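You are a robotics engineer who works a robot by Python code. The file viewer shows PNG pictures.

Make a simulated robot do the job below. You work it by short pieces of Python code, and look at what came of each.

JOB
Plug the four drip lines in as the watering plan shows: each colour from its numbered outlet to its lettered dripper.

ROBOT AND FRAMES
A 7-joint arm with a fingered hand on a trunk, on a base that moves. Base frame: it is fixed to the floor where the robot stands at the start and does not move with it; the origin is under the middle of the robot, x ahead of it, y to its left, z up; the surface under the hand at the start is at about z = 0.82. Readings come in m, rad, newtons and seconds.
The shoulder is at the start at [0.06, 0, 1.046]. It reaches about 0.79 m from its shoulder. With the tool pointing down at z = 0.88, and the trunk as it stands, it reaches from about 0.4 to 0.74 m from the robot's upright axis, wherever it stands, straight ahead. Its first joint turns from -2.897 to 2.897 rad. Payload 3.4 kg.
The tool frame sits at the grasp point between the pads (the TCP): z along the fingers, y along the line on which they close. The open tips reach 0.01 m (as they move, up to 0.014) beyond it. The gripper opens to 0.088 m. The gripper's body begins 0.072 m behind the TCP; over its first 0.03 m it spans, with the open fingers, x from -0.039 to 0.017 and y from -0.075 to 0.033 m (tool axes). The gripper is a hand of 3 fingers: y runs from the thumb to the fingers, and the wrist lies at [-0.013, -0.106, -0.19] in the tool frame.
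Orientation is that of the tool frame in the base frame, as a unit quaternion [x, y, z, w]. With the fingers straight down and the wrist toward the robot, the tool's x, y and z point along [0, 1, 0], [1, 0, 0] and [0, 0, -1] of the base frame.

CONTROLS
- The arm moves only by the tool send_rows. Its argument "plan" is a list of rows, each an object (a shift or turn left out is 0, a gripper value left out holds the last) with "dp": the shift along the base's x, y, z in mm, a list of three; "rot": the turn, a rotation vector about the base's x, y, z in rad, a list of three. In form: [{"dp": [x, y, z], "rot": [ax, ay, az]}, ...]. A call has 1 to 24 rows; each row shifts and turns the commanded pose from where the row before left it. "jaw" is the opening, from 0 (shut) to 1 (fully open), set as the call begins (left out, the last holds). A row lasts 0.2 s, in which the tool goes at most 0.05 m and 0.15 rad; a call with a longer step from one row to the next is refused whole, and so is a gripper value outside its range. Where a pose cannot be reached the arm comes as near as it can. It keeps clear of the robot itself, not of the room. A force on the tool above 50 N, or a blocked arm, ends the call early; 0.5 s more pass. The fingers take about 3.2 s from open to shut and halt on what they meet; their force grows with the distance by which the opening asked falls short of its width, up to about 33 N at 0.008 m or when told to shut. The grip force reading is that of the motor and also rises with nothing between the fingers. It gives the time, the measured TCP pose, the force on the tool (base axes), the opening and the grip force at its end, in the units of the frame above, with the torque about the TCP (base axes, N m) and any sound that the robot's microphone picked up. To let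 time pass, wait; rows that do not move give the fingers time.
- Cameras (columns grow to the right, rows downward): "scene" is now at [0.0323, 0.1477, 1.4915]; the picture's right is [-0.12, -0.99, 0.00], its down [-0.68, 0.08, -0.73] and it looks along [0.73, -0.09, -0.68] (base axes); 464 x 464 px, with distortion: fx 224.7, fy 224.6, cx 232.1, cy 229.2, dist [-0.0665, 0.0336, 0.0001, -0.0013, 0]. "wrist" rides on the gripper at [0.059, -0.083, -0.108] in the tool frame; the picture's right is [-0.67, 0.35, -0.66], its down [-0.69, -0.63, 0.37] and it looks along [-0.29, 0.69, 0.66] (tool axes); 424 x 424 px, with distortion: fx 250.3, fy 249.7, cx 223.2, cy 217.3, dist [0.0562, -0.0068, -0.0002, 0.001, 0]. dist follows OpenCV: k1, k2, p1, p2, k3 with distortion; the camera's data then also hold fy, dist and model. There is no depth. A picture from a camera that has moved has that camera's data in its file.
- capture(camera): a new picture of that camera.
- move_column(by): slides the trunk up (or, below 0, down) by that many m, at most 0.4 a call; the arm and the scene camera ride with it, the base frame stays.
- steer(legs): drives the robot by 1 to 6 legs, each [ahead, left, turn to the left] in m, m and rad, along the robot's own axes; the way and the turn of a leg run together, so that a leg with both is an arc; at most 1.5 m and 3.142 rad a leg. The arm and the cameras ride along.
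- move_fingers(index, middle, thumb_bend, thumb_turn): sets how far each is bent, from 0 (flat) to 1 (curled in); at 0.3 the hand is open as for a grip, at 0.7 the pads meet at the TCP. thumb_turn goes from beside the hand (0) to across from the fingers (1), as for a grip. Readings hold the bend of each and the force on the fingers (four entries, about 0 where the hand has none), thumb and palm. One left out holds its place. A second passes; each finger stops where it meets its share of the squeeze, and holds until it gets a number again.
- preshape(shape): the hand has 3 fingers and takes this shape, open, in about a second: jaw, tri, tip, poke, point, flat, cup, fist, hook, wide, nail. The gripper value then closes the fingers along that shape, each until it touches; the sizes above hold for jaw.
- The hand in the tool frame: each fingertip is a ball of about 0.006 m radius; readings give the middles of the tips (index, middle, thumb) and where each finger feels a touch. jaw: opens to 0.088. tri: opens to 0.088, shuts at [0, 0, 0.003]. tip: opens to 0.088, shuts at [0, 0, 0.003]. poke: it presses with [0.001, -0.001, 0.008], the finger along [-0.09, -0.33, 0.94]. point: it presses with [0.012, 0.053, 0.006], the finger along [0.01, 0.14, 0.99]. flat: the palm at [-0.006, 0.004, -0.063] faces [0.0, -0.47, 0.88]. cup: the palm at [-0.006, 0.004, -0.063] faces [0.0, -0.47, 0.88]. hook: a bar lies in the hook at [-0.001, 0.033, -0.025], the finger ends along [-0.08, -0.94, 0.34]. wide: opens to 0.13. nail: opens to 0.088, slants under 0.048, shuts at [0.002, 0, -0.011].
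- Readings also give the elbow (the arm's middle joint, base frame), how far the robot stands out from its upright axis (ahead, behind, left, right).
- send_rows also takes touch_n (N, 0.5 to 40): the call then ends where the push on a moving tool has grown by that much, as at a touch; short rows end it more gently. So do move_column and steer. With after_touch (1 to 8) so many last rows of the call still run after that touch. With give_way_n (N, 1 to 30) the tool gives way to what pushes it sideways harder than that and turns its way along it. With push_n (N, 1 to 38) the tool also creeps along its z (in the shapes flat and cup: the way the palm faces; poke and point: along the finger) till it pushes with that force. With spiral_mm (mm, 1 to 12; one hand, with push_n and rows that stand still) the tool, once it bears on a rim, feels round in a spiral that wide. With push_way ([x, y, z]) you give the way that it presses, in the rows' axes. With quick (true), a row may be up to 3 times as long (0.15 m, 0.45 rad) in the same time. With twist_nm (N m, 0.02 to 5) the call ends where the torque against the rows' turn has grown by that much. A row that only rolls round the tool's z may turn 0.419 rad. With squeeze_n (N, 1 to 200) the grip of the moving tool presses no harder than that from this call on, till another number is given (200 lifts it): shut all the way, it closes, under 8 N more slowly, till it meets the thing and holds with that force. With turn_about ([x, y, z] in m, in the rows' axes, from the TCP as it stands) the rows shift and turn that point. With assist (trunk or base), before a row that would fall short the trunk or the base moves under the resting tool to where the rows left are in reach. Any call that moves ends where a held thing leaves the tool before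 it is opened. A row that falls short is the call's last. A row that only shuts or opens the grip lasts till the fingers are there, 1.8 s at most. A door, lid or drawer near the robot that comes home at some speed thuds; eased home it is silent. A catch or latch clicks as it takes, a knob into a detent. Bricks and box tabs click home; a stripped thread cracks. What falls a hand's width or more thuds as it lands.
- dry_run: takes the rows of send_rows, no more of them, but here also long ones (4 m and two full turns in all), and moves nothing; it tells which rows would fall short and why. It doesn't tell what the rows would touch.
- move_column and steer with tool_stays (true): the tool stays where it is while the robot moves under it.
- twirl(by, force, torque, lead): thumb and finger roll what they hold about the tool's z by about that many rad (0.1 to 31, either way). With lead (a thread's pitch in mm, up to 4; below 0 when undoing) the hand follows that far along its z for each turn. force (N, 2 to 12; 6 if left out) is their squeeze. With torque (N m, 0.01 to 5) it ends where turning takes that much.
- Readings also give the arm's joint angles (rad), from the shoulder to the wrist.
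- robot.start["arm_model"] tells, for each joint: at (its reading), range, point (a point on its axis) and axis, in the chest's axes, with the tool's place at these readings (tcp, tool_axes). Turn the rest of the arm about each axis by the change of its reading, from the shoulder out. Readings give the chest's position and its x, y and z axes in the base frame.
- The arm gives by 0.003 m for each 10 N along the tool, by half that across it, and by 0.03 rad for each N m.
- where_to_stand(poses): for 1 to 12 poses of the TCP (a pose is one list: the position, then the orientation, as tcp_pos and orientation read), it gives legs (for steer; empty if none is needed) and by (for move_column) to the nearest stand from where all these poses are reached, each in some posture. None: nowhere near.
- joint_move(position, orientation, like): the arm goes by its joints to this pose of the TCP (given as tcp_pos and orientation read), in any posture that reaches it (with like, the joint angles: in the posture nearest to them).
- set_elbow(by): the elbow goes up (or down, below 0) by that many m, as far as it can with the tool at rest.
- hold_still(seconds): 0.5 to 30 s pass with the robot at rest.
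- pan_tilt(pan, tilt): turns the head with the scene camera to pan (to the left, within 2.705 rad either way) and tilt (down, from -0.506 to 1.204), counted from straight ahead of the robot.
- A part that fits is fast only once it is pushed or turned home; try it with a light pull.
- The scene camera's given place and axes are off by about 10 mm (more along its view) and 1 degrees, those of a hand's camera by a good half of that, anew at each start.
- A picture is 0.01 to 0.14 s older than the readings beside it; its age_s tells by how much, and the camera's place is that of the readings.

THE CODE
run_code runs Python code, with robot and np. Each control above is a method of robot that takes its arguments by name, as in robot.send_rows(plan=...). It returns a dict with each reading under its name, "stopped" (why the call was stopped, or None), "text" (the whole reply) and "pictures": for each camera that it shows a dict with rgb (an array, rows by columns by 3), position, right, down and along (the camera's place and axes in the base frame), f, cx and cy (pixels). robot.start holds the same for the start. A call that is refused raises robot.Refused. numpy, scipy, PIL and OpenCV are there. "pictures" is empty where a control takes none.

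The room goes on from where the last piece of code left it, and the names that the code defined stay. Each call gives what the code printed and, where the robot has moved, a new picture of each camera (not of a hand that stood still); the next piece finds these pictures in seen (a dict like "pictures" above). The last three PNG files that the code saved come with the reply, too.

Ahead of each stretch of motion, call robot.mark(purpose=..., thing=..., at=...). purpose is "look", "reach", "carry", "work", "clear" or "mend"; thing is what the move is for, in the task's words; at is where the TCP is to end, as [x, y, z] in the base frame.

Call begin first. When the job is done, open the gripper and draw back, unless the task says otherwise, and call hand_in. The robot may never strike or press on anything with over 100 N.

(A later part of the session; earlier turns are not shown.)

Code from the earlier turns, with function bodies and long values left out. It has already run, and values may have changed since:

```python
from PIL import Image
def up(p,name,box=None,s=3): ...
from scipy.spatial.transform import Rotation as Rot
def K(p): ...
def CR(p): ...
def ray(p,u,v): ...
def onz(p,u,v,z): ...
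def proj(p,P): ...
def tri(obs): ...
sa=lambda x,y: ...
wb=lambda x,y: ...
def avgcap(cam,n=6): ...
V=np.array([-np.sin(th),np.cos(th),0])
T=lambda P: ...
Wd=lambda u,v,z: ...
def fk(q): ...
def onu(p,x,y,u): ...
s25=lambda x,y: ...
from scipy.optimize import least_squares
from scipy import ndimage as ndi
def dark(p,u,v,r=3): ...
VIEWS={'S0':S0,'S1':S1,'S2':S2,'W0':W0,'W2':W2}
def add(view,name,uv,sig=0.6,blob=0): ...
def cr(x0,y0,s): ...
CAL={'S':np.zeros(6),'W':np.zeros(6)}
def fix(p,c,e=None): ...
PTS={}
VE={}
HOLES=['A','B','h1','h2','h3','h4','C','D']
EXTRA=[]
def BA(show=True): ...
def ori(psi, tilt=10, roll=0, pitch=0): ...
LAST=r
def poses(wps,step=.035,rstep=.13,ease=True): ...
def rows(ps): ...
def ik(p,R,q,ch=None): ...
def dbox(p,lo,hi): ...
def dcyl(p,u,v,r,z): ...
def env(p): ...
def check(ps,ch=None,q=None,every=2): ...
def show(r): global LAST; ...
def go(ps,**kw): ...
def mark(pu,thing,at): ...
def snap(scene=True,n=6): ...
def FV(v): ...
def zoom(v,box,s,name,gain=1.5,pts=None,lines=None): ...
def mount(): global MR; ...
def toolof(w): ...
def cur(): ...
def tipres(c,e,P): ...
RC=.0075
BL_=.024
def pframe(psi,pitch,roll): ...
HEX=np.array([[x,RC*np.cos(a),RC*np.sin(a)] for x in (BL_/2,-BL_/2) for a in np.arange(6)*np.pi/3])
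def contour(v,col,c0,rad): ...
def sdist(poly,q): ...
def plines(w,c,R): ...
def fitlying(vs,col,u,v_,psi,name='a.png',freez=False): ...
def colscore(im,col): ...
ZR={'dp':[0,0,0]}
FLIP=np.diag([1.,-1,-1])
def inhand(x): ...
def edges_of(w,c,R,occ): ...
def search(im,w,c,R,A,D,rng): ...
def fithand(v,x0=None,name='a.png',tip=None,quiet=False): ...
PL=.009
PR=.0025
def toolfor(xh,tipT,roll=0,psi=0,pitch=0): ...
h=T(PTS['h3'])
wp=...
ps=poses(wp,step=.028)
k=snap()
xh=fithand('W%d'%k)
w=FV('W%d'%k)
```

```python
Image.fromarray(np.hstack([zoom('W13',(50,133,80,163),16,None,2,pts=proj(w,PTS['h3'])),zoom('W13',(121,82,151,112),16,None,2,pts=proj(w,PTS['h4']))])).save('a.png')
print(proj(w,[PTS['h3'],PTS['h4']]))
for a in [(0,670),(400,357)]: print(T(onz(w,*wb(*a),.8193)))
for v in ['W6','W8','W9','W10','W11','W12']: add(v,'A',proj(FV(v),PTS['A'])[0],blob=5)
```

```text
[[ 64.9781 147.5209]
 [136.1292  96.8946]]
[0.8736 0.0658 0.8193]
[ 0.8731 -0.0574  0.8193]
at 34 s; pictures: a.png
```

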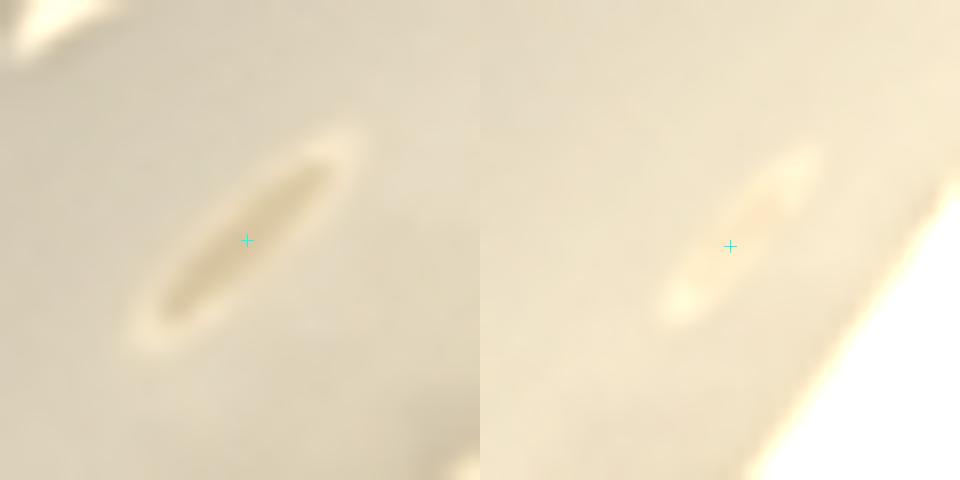

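```python
add('W13','h3',(65.0,147.5),.3);add('W13','h4',(136.8,96.3),.3);add('W13','manbr',wb(400,357),1.)
mount()
EXTRA[:]=[tipres,lambda c,e,P:[(P['manbl'][2]-.8194)/.0005]]
BA(HOLES+['manbl','manbr'])
xh=fithand('W13',xh,None)
def tipnow(xh):
    p,R=cur();ch,Rh=inhand(xh);return T(p+R@(ch+Rh[:,0]*(BL_/2+PL))),T(R@Rh[:,0])
h=T(PTS['h3']);print(T(onu(fix(VIEWS['W13'],CAL['W']),65,147.5,h[0])),VE['W13'])
t=toolfor(xh,h+[-.004,0,0]);mark('carry','red drip line, plug to outlet 3',t[0])
go(poses([t],step=.02));k=snap(False);print(tipnow(xh)[0]-h,tipnow(xh)[1])
```

```text
cost 31.302388364893634 182
{'S': array([ 0.0046,  0.0071, -0.0073, -0.0054, -0.0091, -0.0018]), 'W': array([ 0.0067, -0.0034, -0.0056,  0.0023,  0.0015, -0.0035])} {'S': array([0.0024, 0.0026, 0.0017, 0.0031, 0.0025, 0.0021]), 'W': array([0.0005, 0.0005, 0.0009, 0.0024, 0.0023, 0.0022])}
A [0.8721 0.4624 0.8684] [0.0011 0.0008 0.0009]
B [0.8722 0.3123 0.8683] [0.0011 0.0009 0.001 ]
h1 [0.8722 0.162  0.8684] [0.0009 0.0009 0.001 ]
h2 [0.872  0.102  0.8684] [0.0009 0.0009 0.001 ]
h3 [0.8722 0.0419 0.8683] [0.0008 0.0009 0.0009]
h4 [ 0.8722 -0.0184  0.8685] [0.0008 0.0011 0.0009]
C [ 0.8717 -0.1678  0.8685] [0.0013 0.0013 0.001 ]
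D [ 0.8713 -0.3175  0.8684] [0.0017 0.0017 0.001 ]
manbl [0.8766 0.1991 0.8196] [0.0014 0.0012 0.0005]
manbr [ 0.8731 -0.056   0.8203] [0.0012 0.0015 0.001 ]
W13 inhand [  0.0021  -0.002   -0.011    5.4632   1.9595 -10.5464] sd [0.0002 0.0002 0.0003 0.4367 0.5621 1.0096] score 1167 tip [ 0.023  -0.004  -0.0118] mid [ 0.0024 -0.0021 -0.0118]
[0.8722 0.0415 0.8681] [ 0.0001  0.     -0.0003  0.0004 -0.0001  0.0003]
t 36.4 stop None | T [0.8443 0.0402 0.8583] x [ 0.9941 -0.1014 -0.038 ] z [-0.038   0.0023 -0.9993] F [-0.3 -0.4 -1.2] w 0.0065 g 14.3 [12.3, 0.0, 0.0, 0.0, 12.3, 0.0]
  q [-0.038, 1.016, 0.017, 1.009, -0.67, 1.33, 1.944] chest [0.2552 0.1203 1.0447] elbow [0.5538 0.13   1.1536] tips [[0.0038, 0.0074, -0.0116], [-0.0069, -0.0023, -0.0497], [0.0024, -0.013, -0.011]]
  > touch: [[0.0026, 0.0038, -0.011], -, [0.0028, -0.0101, -0.01]]
  > joints allow a turn about the tool's z of: [0.349, -3.142]
view 14
[-0.0023 -0.0006 -0.0003] [ 1.     -0.004  -0.0035]
at 36 s; pictures: scene, wrist
```

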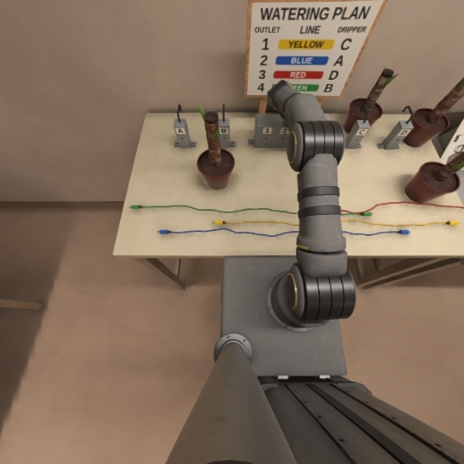

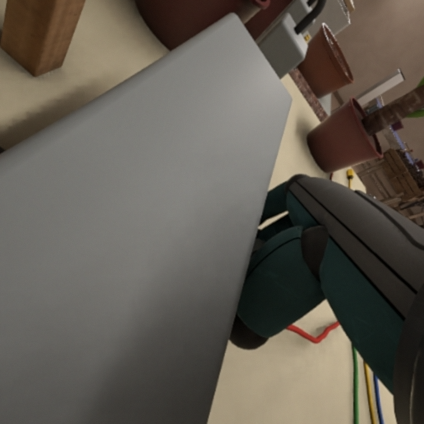

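```python
def dU(du,dv=0,dz=0): return {'dp':[float(x) for x in Wd(du,dv,dz)]}
mark('work','red drip line, plug into outlet 3',toolfor(xh,h+[PL,0,0])[0])
r=show(robot.send_rows(plan=[dU(1)]*13,touch_n=4));print(tipnow(xh)[0]-h,r['wrist_torque'])
```

```text
t 38.5 stop stopped in row 8: the force on the tool changed by as much as was asked; the commanded pose now lies on the row's line, as far along as the tool got | T [0.849  0.0414 0.8569] x [ 0.9949 -0.0955 -0.034 ] z [-0.0338  0.0038 -0.9994] F [-1.3 -0.1  1.1] w 0.0064 g 14.1 [11.9, 0.1, 0.1, 0.0, 13.6, 0.1]
  q [-0.037, 1.038, 0.016, 0.967, -0.67, 1.337, 1.934] chest [0.255  0.1204 1.0447] elbow [0.5571 0.1302 1.1507] tips [[0.0038, 0.0074, -0.0116], [-0.0069, -0.0023, -0.0497], [0.0004, -0.0126, -0.0121]]
  > touch: [[0.0022, 0.0048, -0.0109], -, [0.002, -0.0101, -0.0105]]
  > joints allow a turn about the tool's z of: [0.175, -3.142]
  > stopped in row 8: the force on the tool changed by as much as was asked; the commanded pose now lies on the row's line, as far along as the tool got
[ 0.0026 -0.0004 -0.0009] [-0.02, -0.07, 0.05]
at 38 s; pictures: scene, wrist
```

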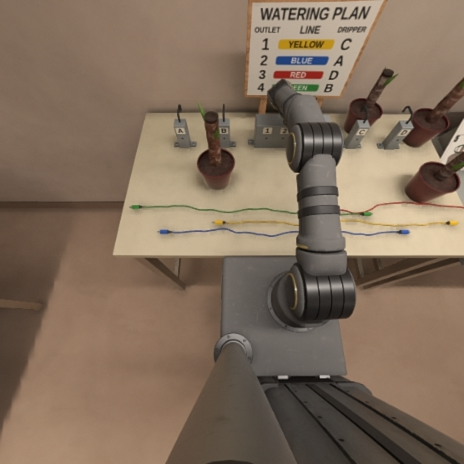

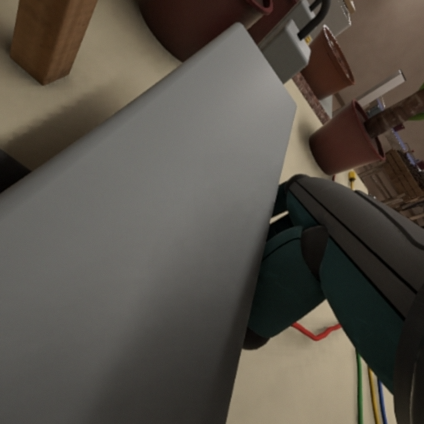

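```python
r=show(robot.send_rows(plan=[dU(1,.1,.3),dU(1,.1,.3),dU(1),dU(1),ZR,ZR,ZR],touch_n=9));print(tipnow(xh)[0]-h,r['wrist_torque'])
k=snap();s=FV('S%d'%k);zoom('S%d'%k,(270,115,330,165),16,'a.png',1.4,pts=proj(s,PTS['h3']))
```

```text
t 40.0 stop None | T [0.8513 0.0401 0.8581] x [ 0.995  -0.0955 -0.028 ] z [-0.0283 -0.0009 -0.9996] F [-9.8 -0.2 -0.3] w 0.0064 g 13.9 [11.8, 0.1, 0.0, 0.0, 16.1, 0.0]
  q [-0.038, 1.047, 0.014, 0.951, -0.67, 1.339, 1.93] chest [0.2546 0.121  1.0448] elbow [0.5588 0.1297 1.1431] tips [[0.0031, 0.0074, -0.0102], [-0.0069, -0.0023, -0.0497], [0.0005, -0.0127, -0.0122]]
  > mean force: [-9.6, -0.47, -0.53]
  > touch: [[0.0034, 0.0035, -0.0109], -, [0.0017, -0.0088, -0.0103]]
  > joints allow a turn about the tool's z of: [0.175, -2.967]
[ 0.005  -0.0015  0.0013] [0.0, -0.36, 0.15]
view 15
at 40 s; pictures: scene, wrist, a.png
```

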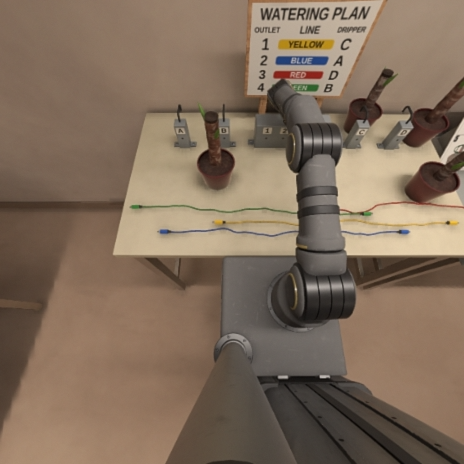

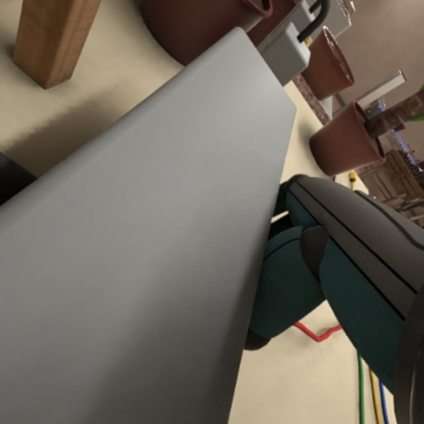

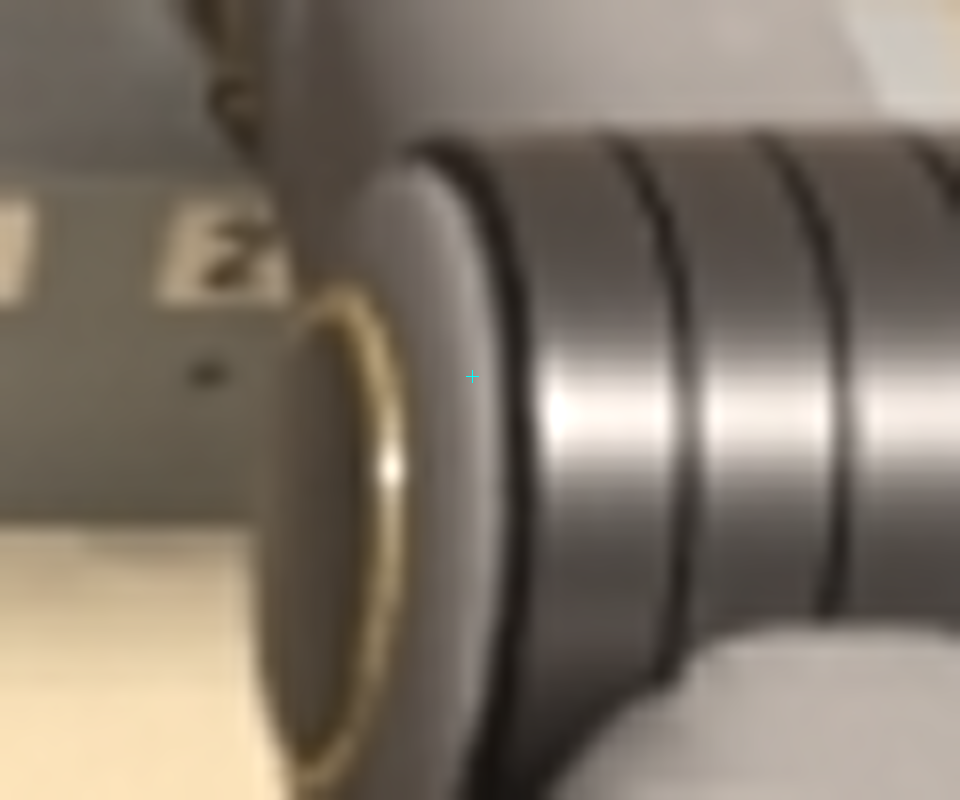

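```python
def pinch():
    p,R=cur();t=np.array(LAST['fingertips']);return R@((t[0]+t[2])/2)
def rep():
    p,R=cur();print('  pinch-hole',T(p+pinch())-h,'torque',T(np.array(LAST['wrist_torque'])))
def lean(deg,du=0,dv=0,dz=0): return dict(dU(du,dv,dz),rot=[float(x) for x in -V*np.radians(deg)])
rep()
r=show(robot.send_rows(plan=[lean(2,0,.2,-.3),lean(2,0,.2,-.2),lean(2),ZR,ZR],turn_about=[float(x) for x in pinch()]));rep()
```

```text
pinch-hole [-0.0162 -0.0009  0.0014] torque [-0.0451 -0.3572  0.15  ]
t 41.2 stop None | T [0.8543 0.0411 0.856 ] x [ 0.993  -0.0995  0.0641] z [ 0.0645  0.0008 -0.9979] F [-6.  -0.2 -1.8] w 0.0057 g 13.8 [12.5, 0.0, 0.0, 0.0, 12.4, 0.0]
  q [-0.051, 0.97, -0.003, 1.098, -0.688, 1.215, 2.039] chest [0.2565 0.1211 1.0449] elbow [0.5501 0.1311 1.1659] tips [[0.0031, 0.0074, -0.0102], [-0.0069, -0.0023, -0.0497], [0.0008, -0.0131, -0.0101]]
  > mean force: [-5.45, -0.56, -1.37]
  > touch: [[0.0035, 0.0043, -0.0109], -, [0.0012, -0.0089, -0.0098]]
  > joints allow a turn about the tool's z of: [0.349, -3.142]
  pinch-hole [-0.0156 -0.0003 -0.0012] torque [-0.0162 -0.0484  0.02  ]
at 41 s; pictures: scene, wrist
```

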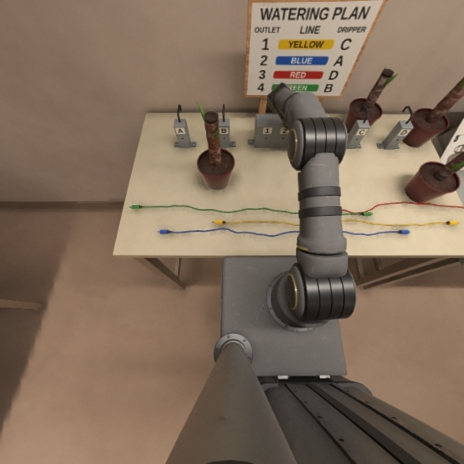

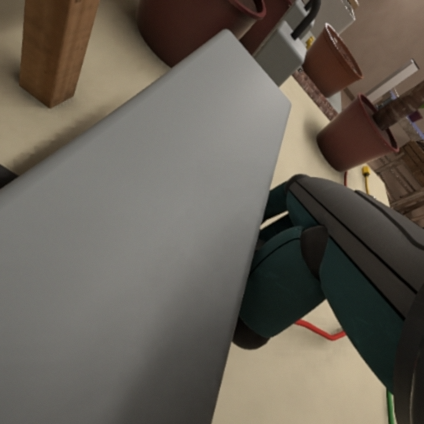

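```python
r=show(robot.send_rows(plan=[lean(1,1),lean(1,1),lean(.5,1),lean(.5,1),ZR,ZR],turn_about=[float(x) for x in pinch()],touch_n=10));rep()
```

```text
t 42.7 stop None | T [0.8561 0.041  0.8579] x [ 0.9885 -0.1014  0.112 ] z [ 0.1125 -0.0008 -0.9937] F [-9.6  0.4 -1.9] w 0.0056 g 13.6 [12.6, 0.1, 0.0, 0.1, 13.7, 0.0]
  q [-0.058, 0.946, -0.016, 1.145, -0.7, 1.159, 2.089] chest [0.2552 0.1208 1.045 ] elbow [0.5476 0.1345 1.1707] tips [[0.0031, 0.0074, -0.0102], [-0.0069, -0.0023, -0.0497], [0.0, -0.0122, -0.0114]]
  > mean force: [-10.3, -1.08, -0.98]
  > touch: [[0.002, 0.0046, -0.0111], -, [0.0007, -0.0089, -0.0099]]
  > joints allow a turn about the tool's z of: [0.524, -3.316]
  pinch-hole [-0.0152  0.0001 -0.001 ] torque [ 0.0123 -0.062   0.02  ]
at 43 s; pictures: scene, wrist
```

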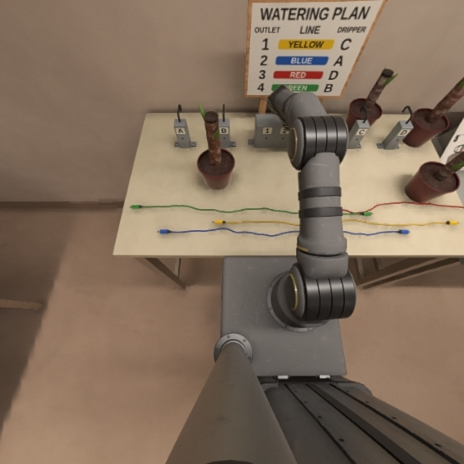

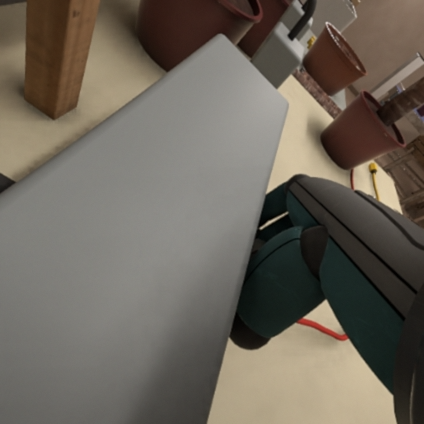

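```python
r=show(robot.send_rows(plan=[lean(3,-1.5,0,.3),lean(4,-1.5,0,.3),lean(4,0,0,.3),lean(4),lean(3),ZR,ZR],turn_about=[float(x) for x in pinch()]));rep()
k=snap(False);w=FV('W%d'%k)
zoom('W%d'%k,(165,215,265,315),10,'a.png',1.7,pts=proj(w,PTS['h3']))
```

```text
t 44.4 stop None | T [0.8588 0.041  0.8578] x [ 0.9043 -0.1013  0.4147] z [ 0.417   0.0017 -0.9089] F [-6.9  0.3 -3.5] w 0.0055 g 14.3 [12.8, 0.0, 0.0, 0.0, 13.0, 0.0]
  q [-0.168, 0.778, -0.152, 1.518, -0.866, 0.77, 2.508] chest [0.2553 0.1213 1.0446] elbow [0.5194 0.149  1.2096] tips [[0.0031, 0.0074, -0.0102], [-0.0069, -0.0023, -0.0497], [0.0022, -0.013, -0.0108]]
  > mean force: [-6.35, -0.53, -2.86]
  > touch: [[0.0034, 0.0035, -0.0114], -, [0.0028, -0.0094, -0.0101]]
  > joints allow a turn about the tool's z of: [1.396, -0.698]
  pinch-hole [-0.0145  0.0011 -0.0005] torque [ 0.0049 -0.0409  0.02  ]
view 16
at 44 s; pictures: scene, wrist, a.png
```

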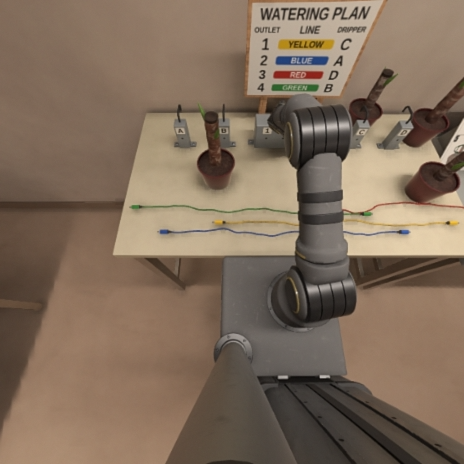

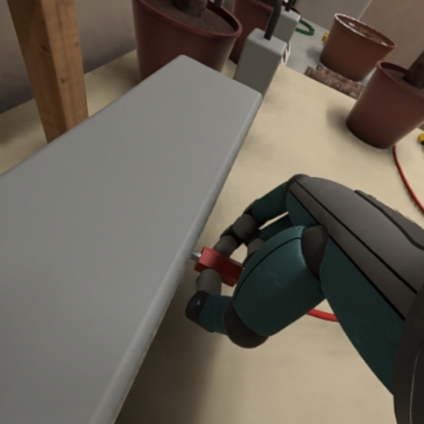

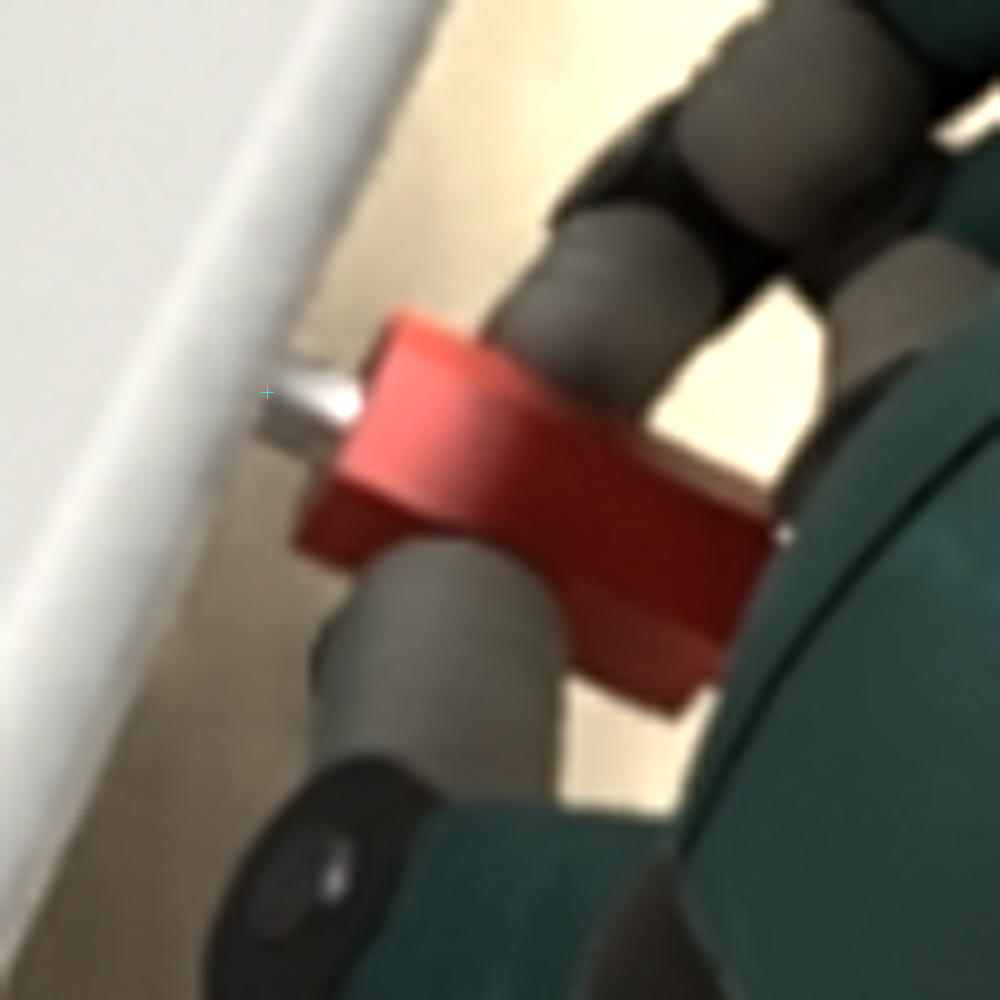

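```python
def state(v,xh):
    p,R=toolof(VIEWS[v]);ch,Rh=inhand(xh);d=T(R@Rh[:,0]);print('  tip-hole',T(p+R@(ch+Rh[:,0]*(BL_/2+PL)))-h,'centre-hole',T(p+R@ch)-h,'yaw,pitch',np.degrees(d[1:]).round(1))
xh=fithand('W16',[-.0003,-.0025,-.012,3,-20,-20]);xh=fithand('W16',xh);state('W16',xh)
```

```text
W16 inhand [  0.0011  -0.0023  -0.0124   8.293  -19.8732 -16.3461] sd [0.0002 0.0002 0.0003 1.2559 2.0188 1.1502] score 862 tip [ 0.0207 -0.0051 -0.0053] mid [ 0.0027 -0.0026 -0.0105]
W16 inhand [  0.0011  -0.0023  -0.0124   8.0941 -20.1269 -16.3266] sd [0.0002 0.0002 0.0003 1.2435 1.9967 1.1474] score 874 tip [ 0.0206 -0.005  -0.0052] mid [ 0.0027 -0.0026 -0.0105]
  tip-hole [0.0042 0.0015 0.0023] centre-hole [-0.0167  0.0007  0.0006] yaw,pitch [2.2 4.6]
at 44 s; pictures: a.png
```

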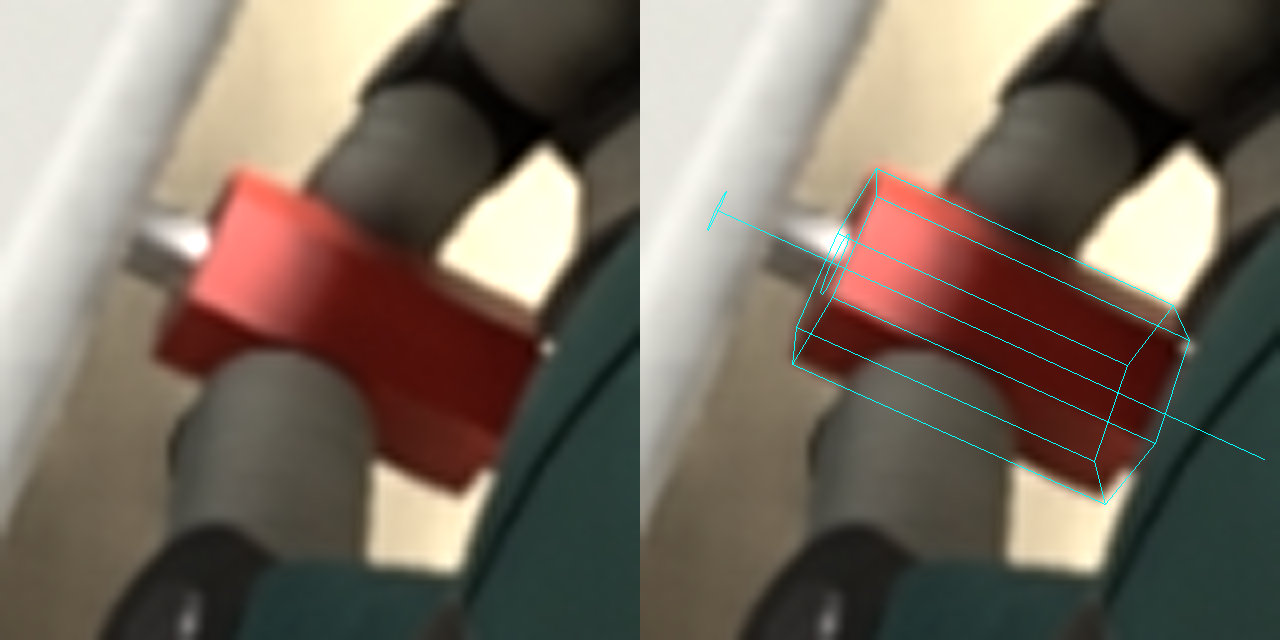

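```python
r=show(robot.send_rows(plan=[lean(-2,0,-.3,0),lean(-2.5,0,-.3,0),ZR,ZR,ZR],turn_about=[float(x) for x in pinch()],jaw=0,squeeze_n=24));rep()
k=snap(False);w=FV('W%d'%k)
zoom('W%d'%k,(165,215,265,315),10,'a.png',1.7,pts=proj(w,PTS['h3']))
```

```text
t 45.4 stop None | T [0.8583 0.0397 0.8587] x [ 0.9324 -0.1014  0.3469] z [ 0.3489  0.0018 -0.9372] F [-4.2  0.6 -2.2] w 0.0051 g 24.0 [21.5, 0.0, 0.0, 0.0, 22.4, 0.1]
  q [-0.129, 0.801, -0.11, 1.445, -0.806, 0.853, 2.388] chest [0.2554 0.1214 1.0446] elbow [0.5266 0.1428 1.2033] tips [[0.0031, 0.0074, -0.0102], [-0.0069, -0.0023, -0.0497], [0.0014, -0.0117, -0.0113]]
  > mean force: [-5.52, 0.24, -3.0]
  > touch: [[0.0028, 0.0041, -0.0108], -, [0.0011, -0.0089, -0.0107]]
  > joints allow a turn about the tool's z of: [1.222, -0.698]
  pinch-hole [-0.0137  0.0002  0.0005] torque [ 0.0049 -0.0409  0.01  ]
view 17
at 45 s; pictures: scene, wrist, a.png
```

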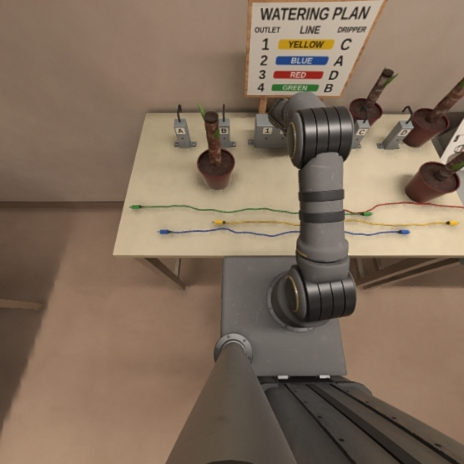

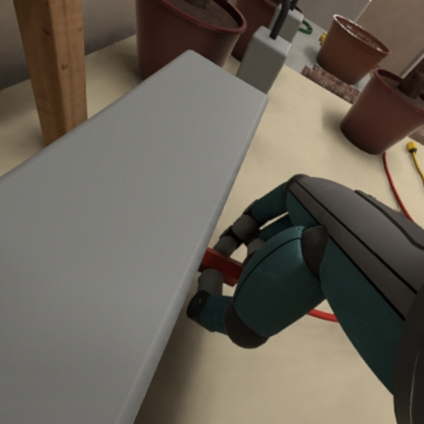

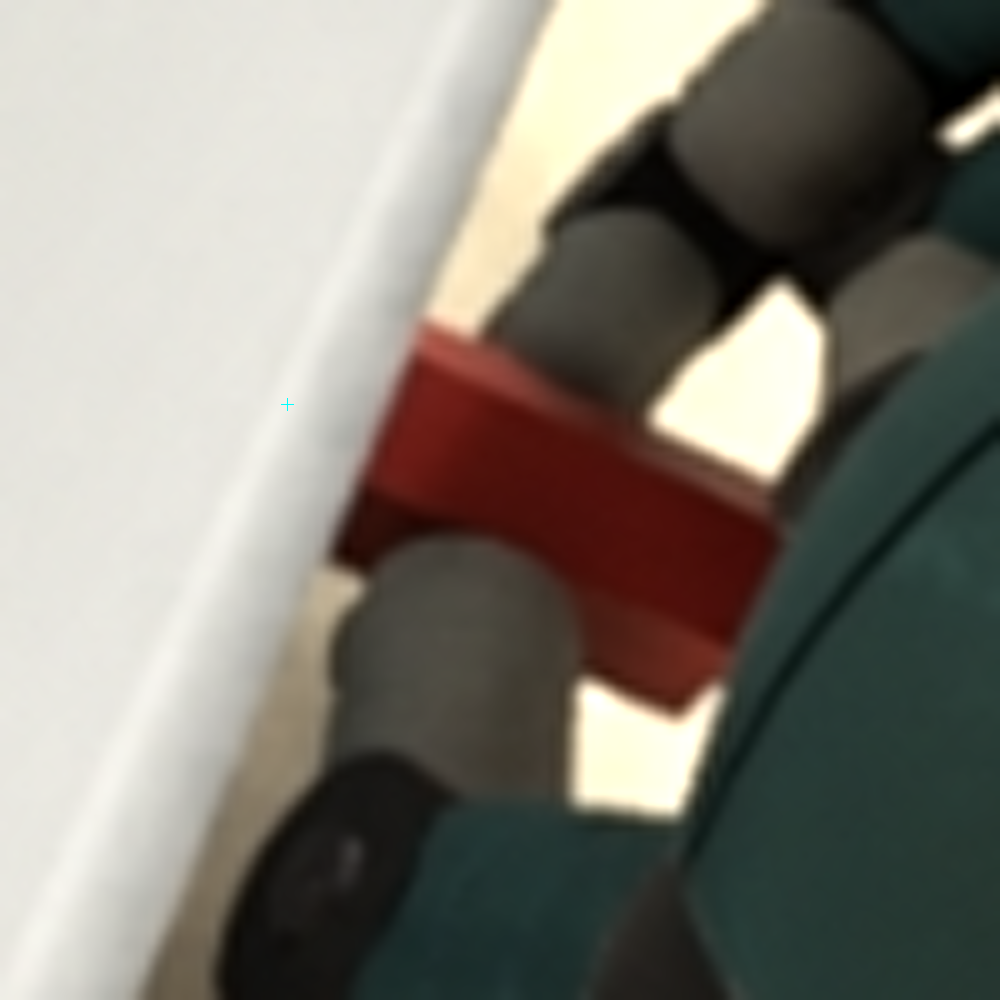

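```python
r=show(robot.send_rows(plan=[dU(0,0,-1.1),dU(0,0,-1.1),ZR,ZR,ZR]));rep()
```

```text
t 46.5 stop None | T [0.8577 0.0425 0.8557] x [ 0.9324 -0.1014  0.3469] z [ 0.3489  0.0018 -0.9372] F [-5.2  1.7 -0.1] w 0.0051 g 24.0 [21.7, 0.0, 0.0, 0.0, 23.1, 0.0]
  q [-0.131, 0.805, -0.112, 1.445, -0.808, 0.852, 2.391] chest [0.2552 0.1215 1.0446] elbow [0.5257 0.1476 1.2017] tips [[0.0031, 0.0074, -0.0102], [-0.0069, -0.0023, -0.0497], [0.0014, -0.0117, -0.0113]]
  > mean force: [-5.96, 0.63, -0.83]
  > touch: [[0.0022, 0.0046, -0.0112], -, [0.0007, -0.0087, -0.0108]]
  > joints allow a turn about the tool's z of: [1.222, -0.698]
  pinch-hole [-0.0142  0.0002 -0.0021] torque [ 0.0037 -0.0509  0.03  ]
at 47 s; pictures: scene, wrist
```

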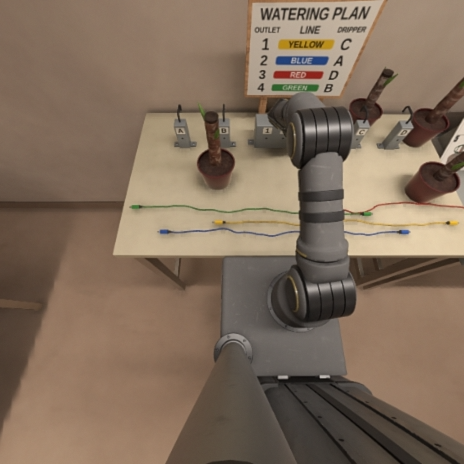

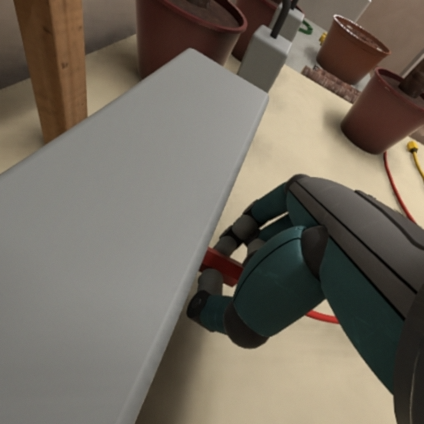

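```python
k=snap(False);xh=fithand('W%d'%k,xh,'b.png');state('W%d'%k,xh)
r=show(robot.send_rows(plan=[dU(1.5,0,.1)]*7+[ZR,ZR],touch_n=15));rep()
k=snap(False);w=FV('W%d'%k)
zoom('W%d'%k,(165,215,265,315),10,'a.png',1.7,pts=proj(w,PTS['h3']))
```

```text
view 18
W18 inhand [ -0.      -0.0015  -0.012   10.6833 -14.679  -17.4761] sd [0.0002 0.0002 0.0003 0.7506 1.3318 1.265 ] score 487 tip [ 0.0199 -0.0052 -0.0067] mid [ 0.0022 -0.0019 -0.0107]
  tip-hole [0.004  0.0015 0.0003] centre-hole [-0.0169 -0.0003 -0.0018] yaw,pitch [4.7 5.8]
t 48.5 stop None | T [0.8632 0.0397 0.8569] x [ 0.9326 -0.1057  0.345 ] z [ 0.3473  0.0033 -0.9377] F [-18.8   2.7  -2.6] w 0.0047 g 24.2 [20.6, 0.0, 0.1, 0.0, 24.8, 0.0]
  q [-0.124, 0.831, -0.106, 1.398, -0.794, 0.869, 2.372] chest [0.2547 0.121  1.0462] elbow [0.5298 0.1432 1.1992] tips [[0.0031, 0.0074, -0.0102], [-0.0069, -0.0023, -0.0497], [-0.003, -0.0105, -0.0128]]
  > mean force: [-18.99, 0.5, -2.33]
  > touch: [[0.0018, 0.0043, -0.0112], -, [-0.0025, -0.008, -0.0122]]
  > joints allow a turn about the tool's z of: [1.047, -0.698]
  pinch-hole [-0.0119 -0.0012 -0.0021] torque [-0.0673 -0.2133 -0.03  ]
view 19
at 49 s; pictures: scene, wrist, b.png, a.png
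```

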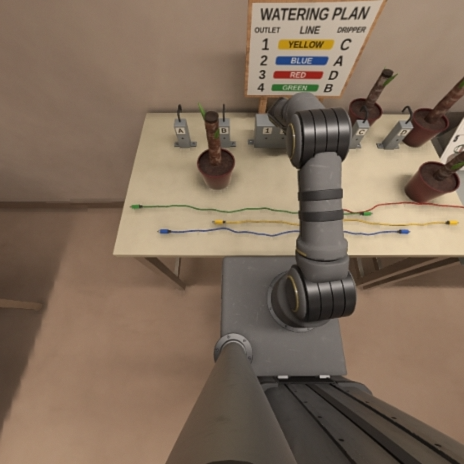

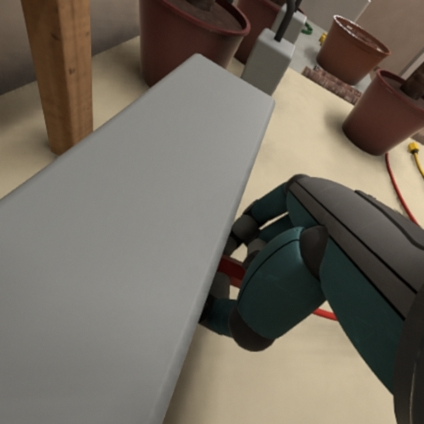

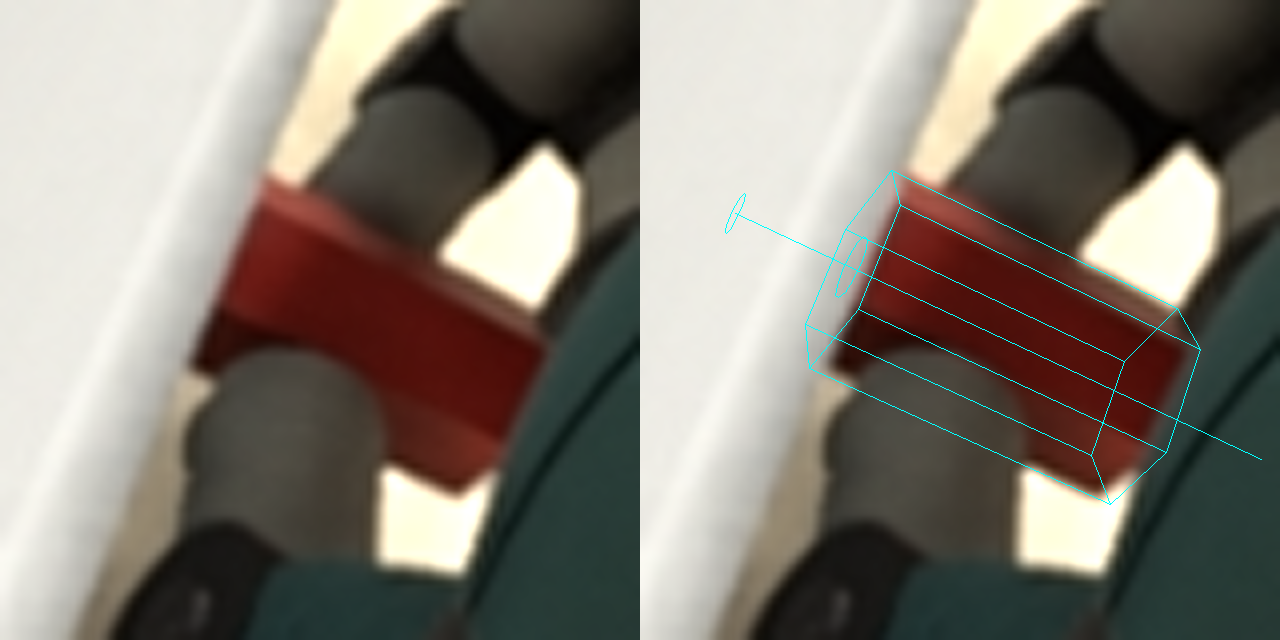

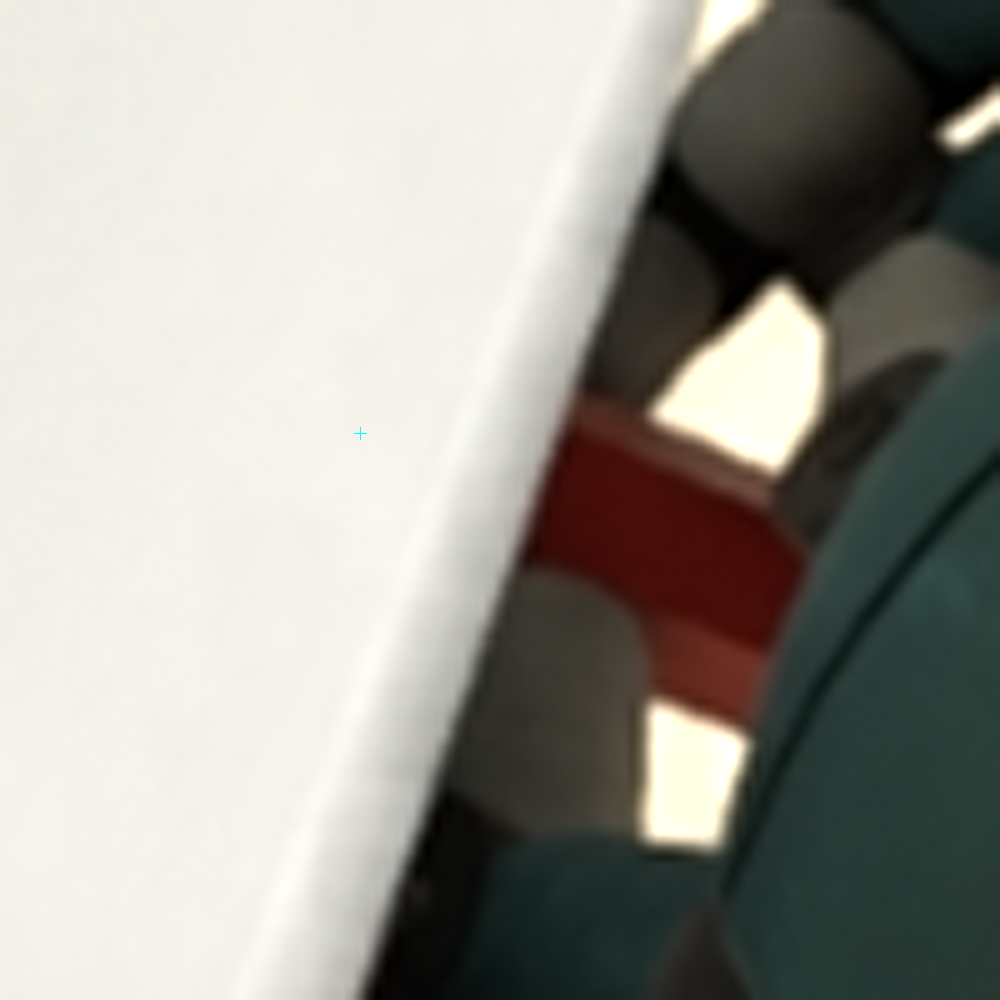

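```python
r=show(robot.send_rows(plan=[dU(-4.5)]*3+[ZR,ZR,ZR]));rep()
k=snap(False);w=FV('W%d'%k)
zoom('W%d'%k,(165,215,265,315),10,'b.png',1.7,pts=proj(w,PTS['h3']))
xh=fithand('W%d'%k,xh,'a.png');state('W%d'%k,xh)
```

```text
t 50.2 stop None | T [0.8554 0.04   0.8576] x [ 0.9323 -0.1018  0.3469] z [ 0.3491  0.0038 -0.9371] F [ 1.  -0.9  0.2] w 0.0039 g 24.4 [23.2, 0.2, 0.0, 0.0, 22.7, 0.1]
  q [-0.136, 0.794, -0.119, 1.461, -0.806, 0.846, 2.393] chest [0.257  0.1206 1.0448] elbow [0.5265 0.1462 1.204 ] tips [[0.0031, 0.0074, -0.0102], [-0.0069, -0.0023, -0.0497], [-0.002, -0.0116, -0.0121]]
  > mean force: [2.94, 1.17, -0.87]
  > touch: [[0.0035, 0.0049, -0.0114], -, [-0.0012, -0.0078, -0.0111]]
  > joints allow a turn about the tool's z of: [1.396, -0.698]
  pinch-hole [-0.0178 -0.0013 -0.0004] torque [ 0.0038  0.0298 -0.03  ]
view 20
W20 inhand [ -0.001   -0.0018  -0.0137   1.442  -30.2354 -22.8646] sd [0.0001 0.0002 0.0003 1.4858 1.9013 1.2299] score 882 tip [ 0.0171 -0.0023 -0.0031] mid [ 0.0005 -0.0019 -0.0112]
  tip-hole [ 0.0005 -0.0027 -0.0022] centre-hole [-0.0202 -0.0014  0.0014] yaw,pitch [-3.7 -9.8]
at 50 s; pictures: scene, wrist, b.png, a.png
```

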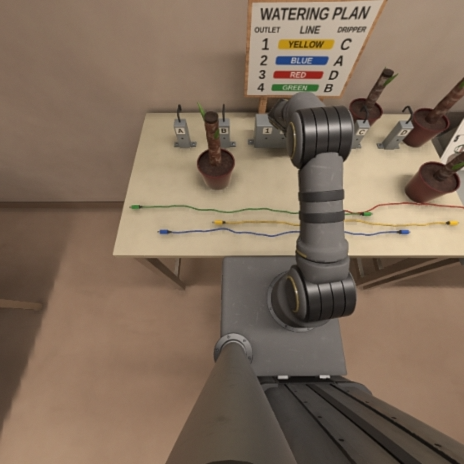

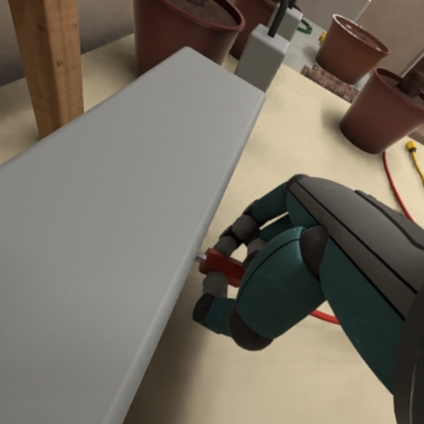

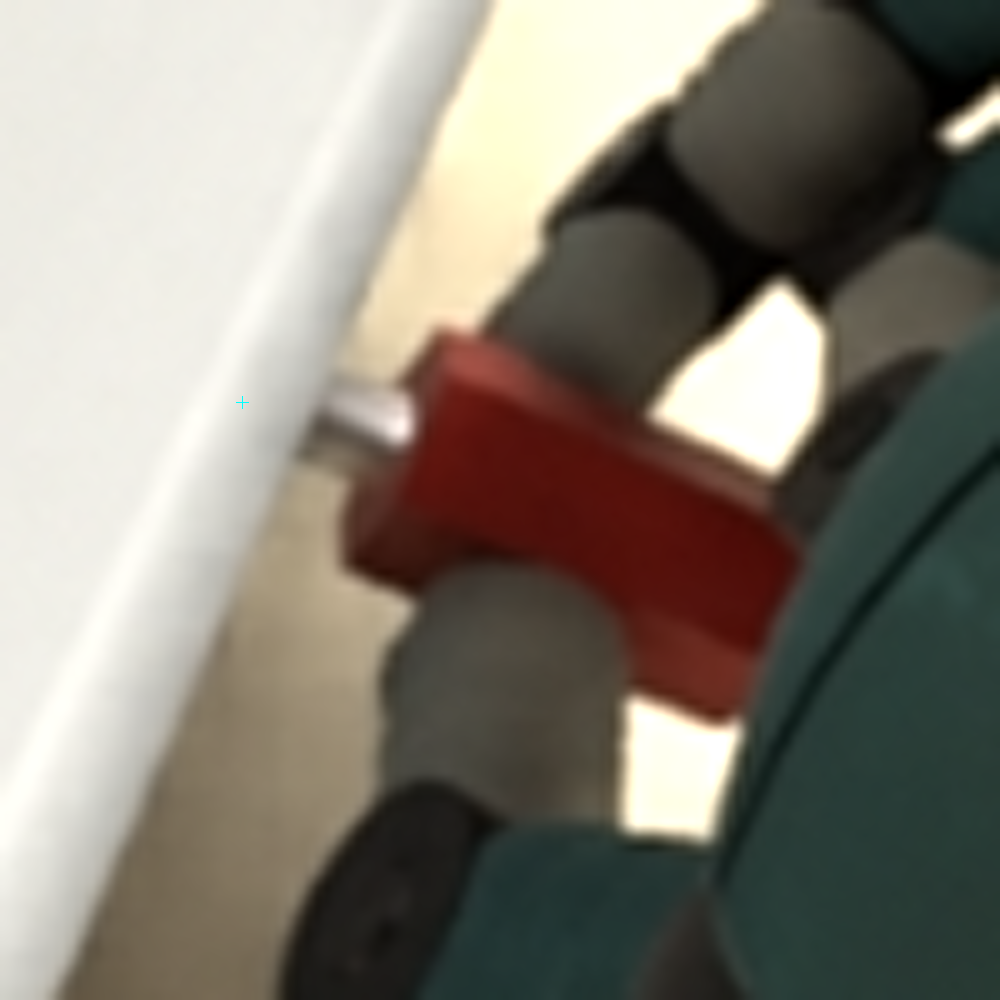

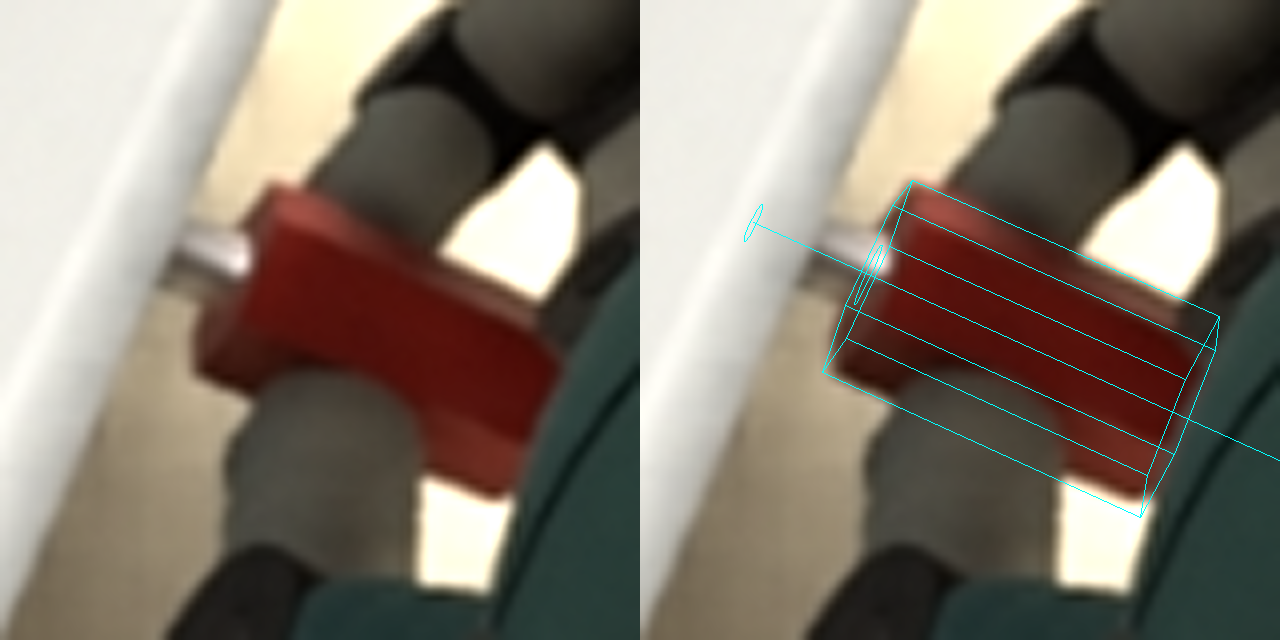

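```python
def hidden(w,P):
    o=T(w['position']);P=T(P);uf=T(PTS['h2'])[0]-.001
    boxes=[([uf,-.057,.8],[uf+.055,.2,.9205])]+[([uf,T(PTS[n])[1]-.02,.8],[uf+.04,T(PTS[n])[1]+.02,.9205]) for n in 'ABCD']
    d=P-o+1e-9
    for lo,hi in boxes:
        a=(np.array(lo)-o)/d;b=(np.array(hi)-o)/d;t0=np.minimum(a,b).max();t1=np.maximum(a,b).min()
        if t0<t1 and t0<1 and t1>0:return True
    return False
def fithand(v,x0=None,name='a.png',pitches=(0,),quiet=False,kp=()):
    w=fix(VIEWS[v],CAL['W']);p,Rt=toolof(VIEWS[v]);tips=np.array(VIEWS[v]['r']['fingertips']);mid=(tips[0]+tips[2])/2+[0,.0002,0]
    yaw0=np.degrees(np.arctan2(tips[0,0]-tips[2,0],tips[0,1]-tips[2,1]))
    tq=proj(w,p+Rt@tips[2])[0];im=VIEWS[v]['rgbf'][180:330,140:290];w=dict(w);w['cx']-=140;w['cy']-=180;tq=tq-[140,180]
    teal=ndi.binary_dilation(ndi.binary_opening((im[...,1]>im[...,0]*1.12)&(im[...,2]>.75*im[...,1])&(im[...,2]<1.15*im[...,1]),iterations=3),iterations=3)
    occ=lambda q:np.hypot(*(q-tq))<16 or (abs(q[0]-tq[0])<16 and q[1]>tq[1]) or teal[int(round(q[1])),int(round(q[0]))]
    def wp(x):
        c,R=inhand(x);return p+Rt@c,Rt@R
    def run(xi,rngs):
        x=np.array(xi,float)
        for rng in rngs:
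            c,R=wp(x);A,D=edges_of(w,c,R,occ);m=np.array([not hidden(w,c+R@a) for a in A]);A,D=A[m],D[m];e,n,wt,gm=search(im,w,c,R,A,D,rng)
            def res(x):
                c,R=wp(x);ch,Rh=inhand(x);m=Rh.T@(mid-ch);m=Rh@[0,m[1],m[2]]
                o=[((proj(w,c+A@R.T)-e)*n).sum(1)*wt/.5,[m[1]/.0003,m[2]/.001,(x[3]-yaw0)/4]]
                for P,uv in kp:o.append((proj(w,c+R@P)[0]+[140,180]-uv)/.3)
                return np.concatenate(o)
            s=least_squares(res,x,x_scale=[.001]*3+[2]*3,loss='cauchy',f_scale=1.5,max_nfev=15);x=s.x
        return (np.minimum(gm,20)*np.exp(-(s.fun[:len(A)]/np.maximum(wt,.01)*.5/.6)**2)*(wt>0)).sum(),x,s
    inits=[x0] if x0 is not None else [np.r_[mid+[dx,0,0],yaw0,pi,ro] for ro in(-20,0,20) for dx in(-.002,.001,.004) for pi in pitches]
    cands=sorted([run(xi,(4,3,2)) for xi in inits],key=lambda t:-t[0])[:3]
    score,x,s=max([run(c[1],(2,1.5,1.5)) for c in cands],key=lambda t:t[0]);c,R=wp(x);ch,Rh=inhand(x)
    if name:
        w=fix(VIEWS[v],CAL['W']);box=(175,225,255,305)
        Image.fromarray(np.hstack([zoom(v,box,8,None,1.9),zoom(v,box,8,None,1.9,lines=plines(w,c,R))])).save(name)
    if not quiet:print(v,'inhand',x,'sd',np.sqrt(np.diag(np.linalg.pinv(s.jac.T@s.jac))),'score %.0f'%score,'mid',mid,'yaw0 %.1f'%yaw0)
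    return x
xh=fithand('W20',pitches=(-20,-10));state('W20',xh)
x_=fithand('W16',pitches=(-20,-10),name='b.png');state('W16',x_)
x_=fithand('W17',pitches=(-20,-10),name=None);state('W17',x_)
x_=fithand('W18',pitches=(-20,-10),name=None);state('W18',x_)
```

```text
W20 inhand [ -0.0018  -0.0005  -0.0121  11.1842 -17.013  -19.7051] sd [0.0003 0.0005 0.0006 0.5551 0.8034 0.8596] score 924 mid [ 0.0005 -0.0019 -0.0112] yaw0 15.0
  tip-hole [ 0.0004 -0.0007  0.0009] centre-hole [-0.0205 -0.0026 -0.0004] yaw,pitch [5.2 3.4]
W16 inhand [  0.001   -0.0019  -0.0118   6.8138 -22.4134 -17.3657] sd [0.0003 0.0005 0.0006 1.2758 2.032  1.087 ] score 759 mid [ 0.0027 -0.0026 -0.0105] yaw0 2.5
  tip-hole [0.0044 0.0007 0.0009] centre-hole [-0.0166  0.0003 -0.    ] yaw,pitch [1.  2.4]
W17 inhand [  0.0011  -0.0017  -0.0117   6.7135 -23.0839 -18.0446] sd [0.0003 0.0003 0.0004 2.8732 4.4167 1.5069] score 391 mid [ 0.0022 -0.0019 -0.0107] yaw0 5.1
  tip-hole [ 0.0058  0.0002 -0.0001] centre-hole [-0.0152 -0.0001  0.0009] yaw,pitch [ 0.9 -2.7]
W18 inhand [  0.0011  -0.0017  -0.0118   6.1326 -20.1569  41.1054] sd [0.0003 0.0003 0.0004 2.7377 4.0948 1.134 ] score 548 mid [ 0.0022 -0.0019 -0.0107] yaw0 5.1
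  tip-hole [ 0.0052 -0.0001 -0.0014] centre-hole [-0.0158 -0.0002 -0.0016] yaw,pitch [0.3 0.3]
at 50 s; pictures: a.png, b.png
```

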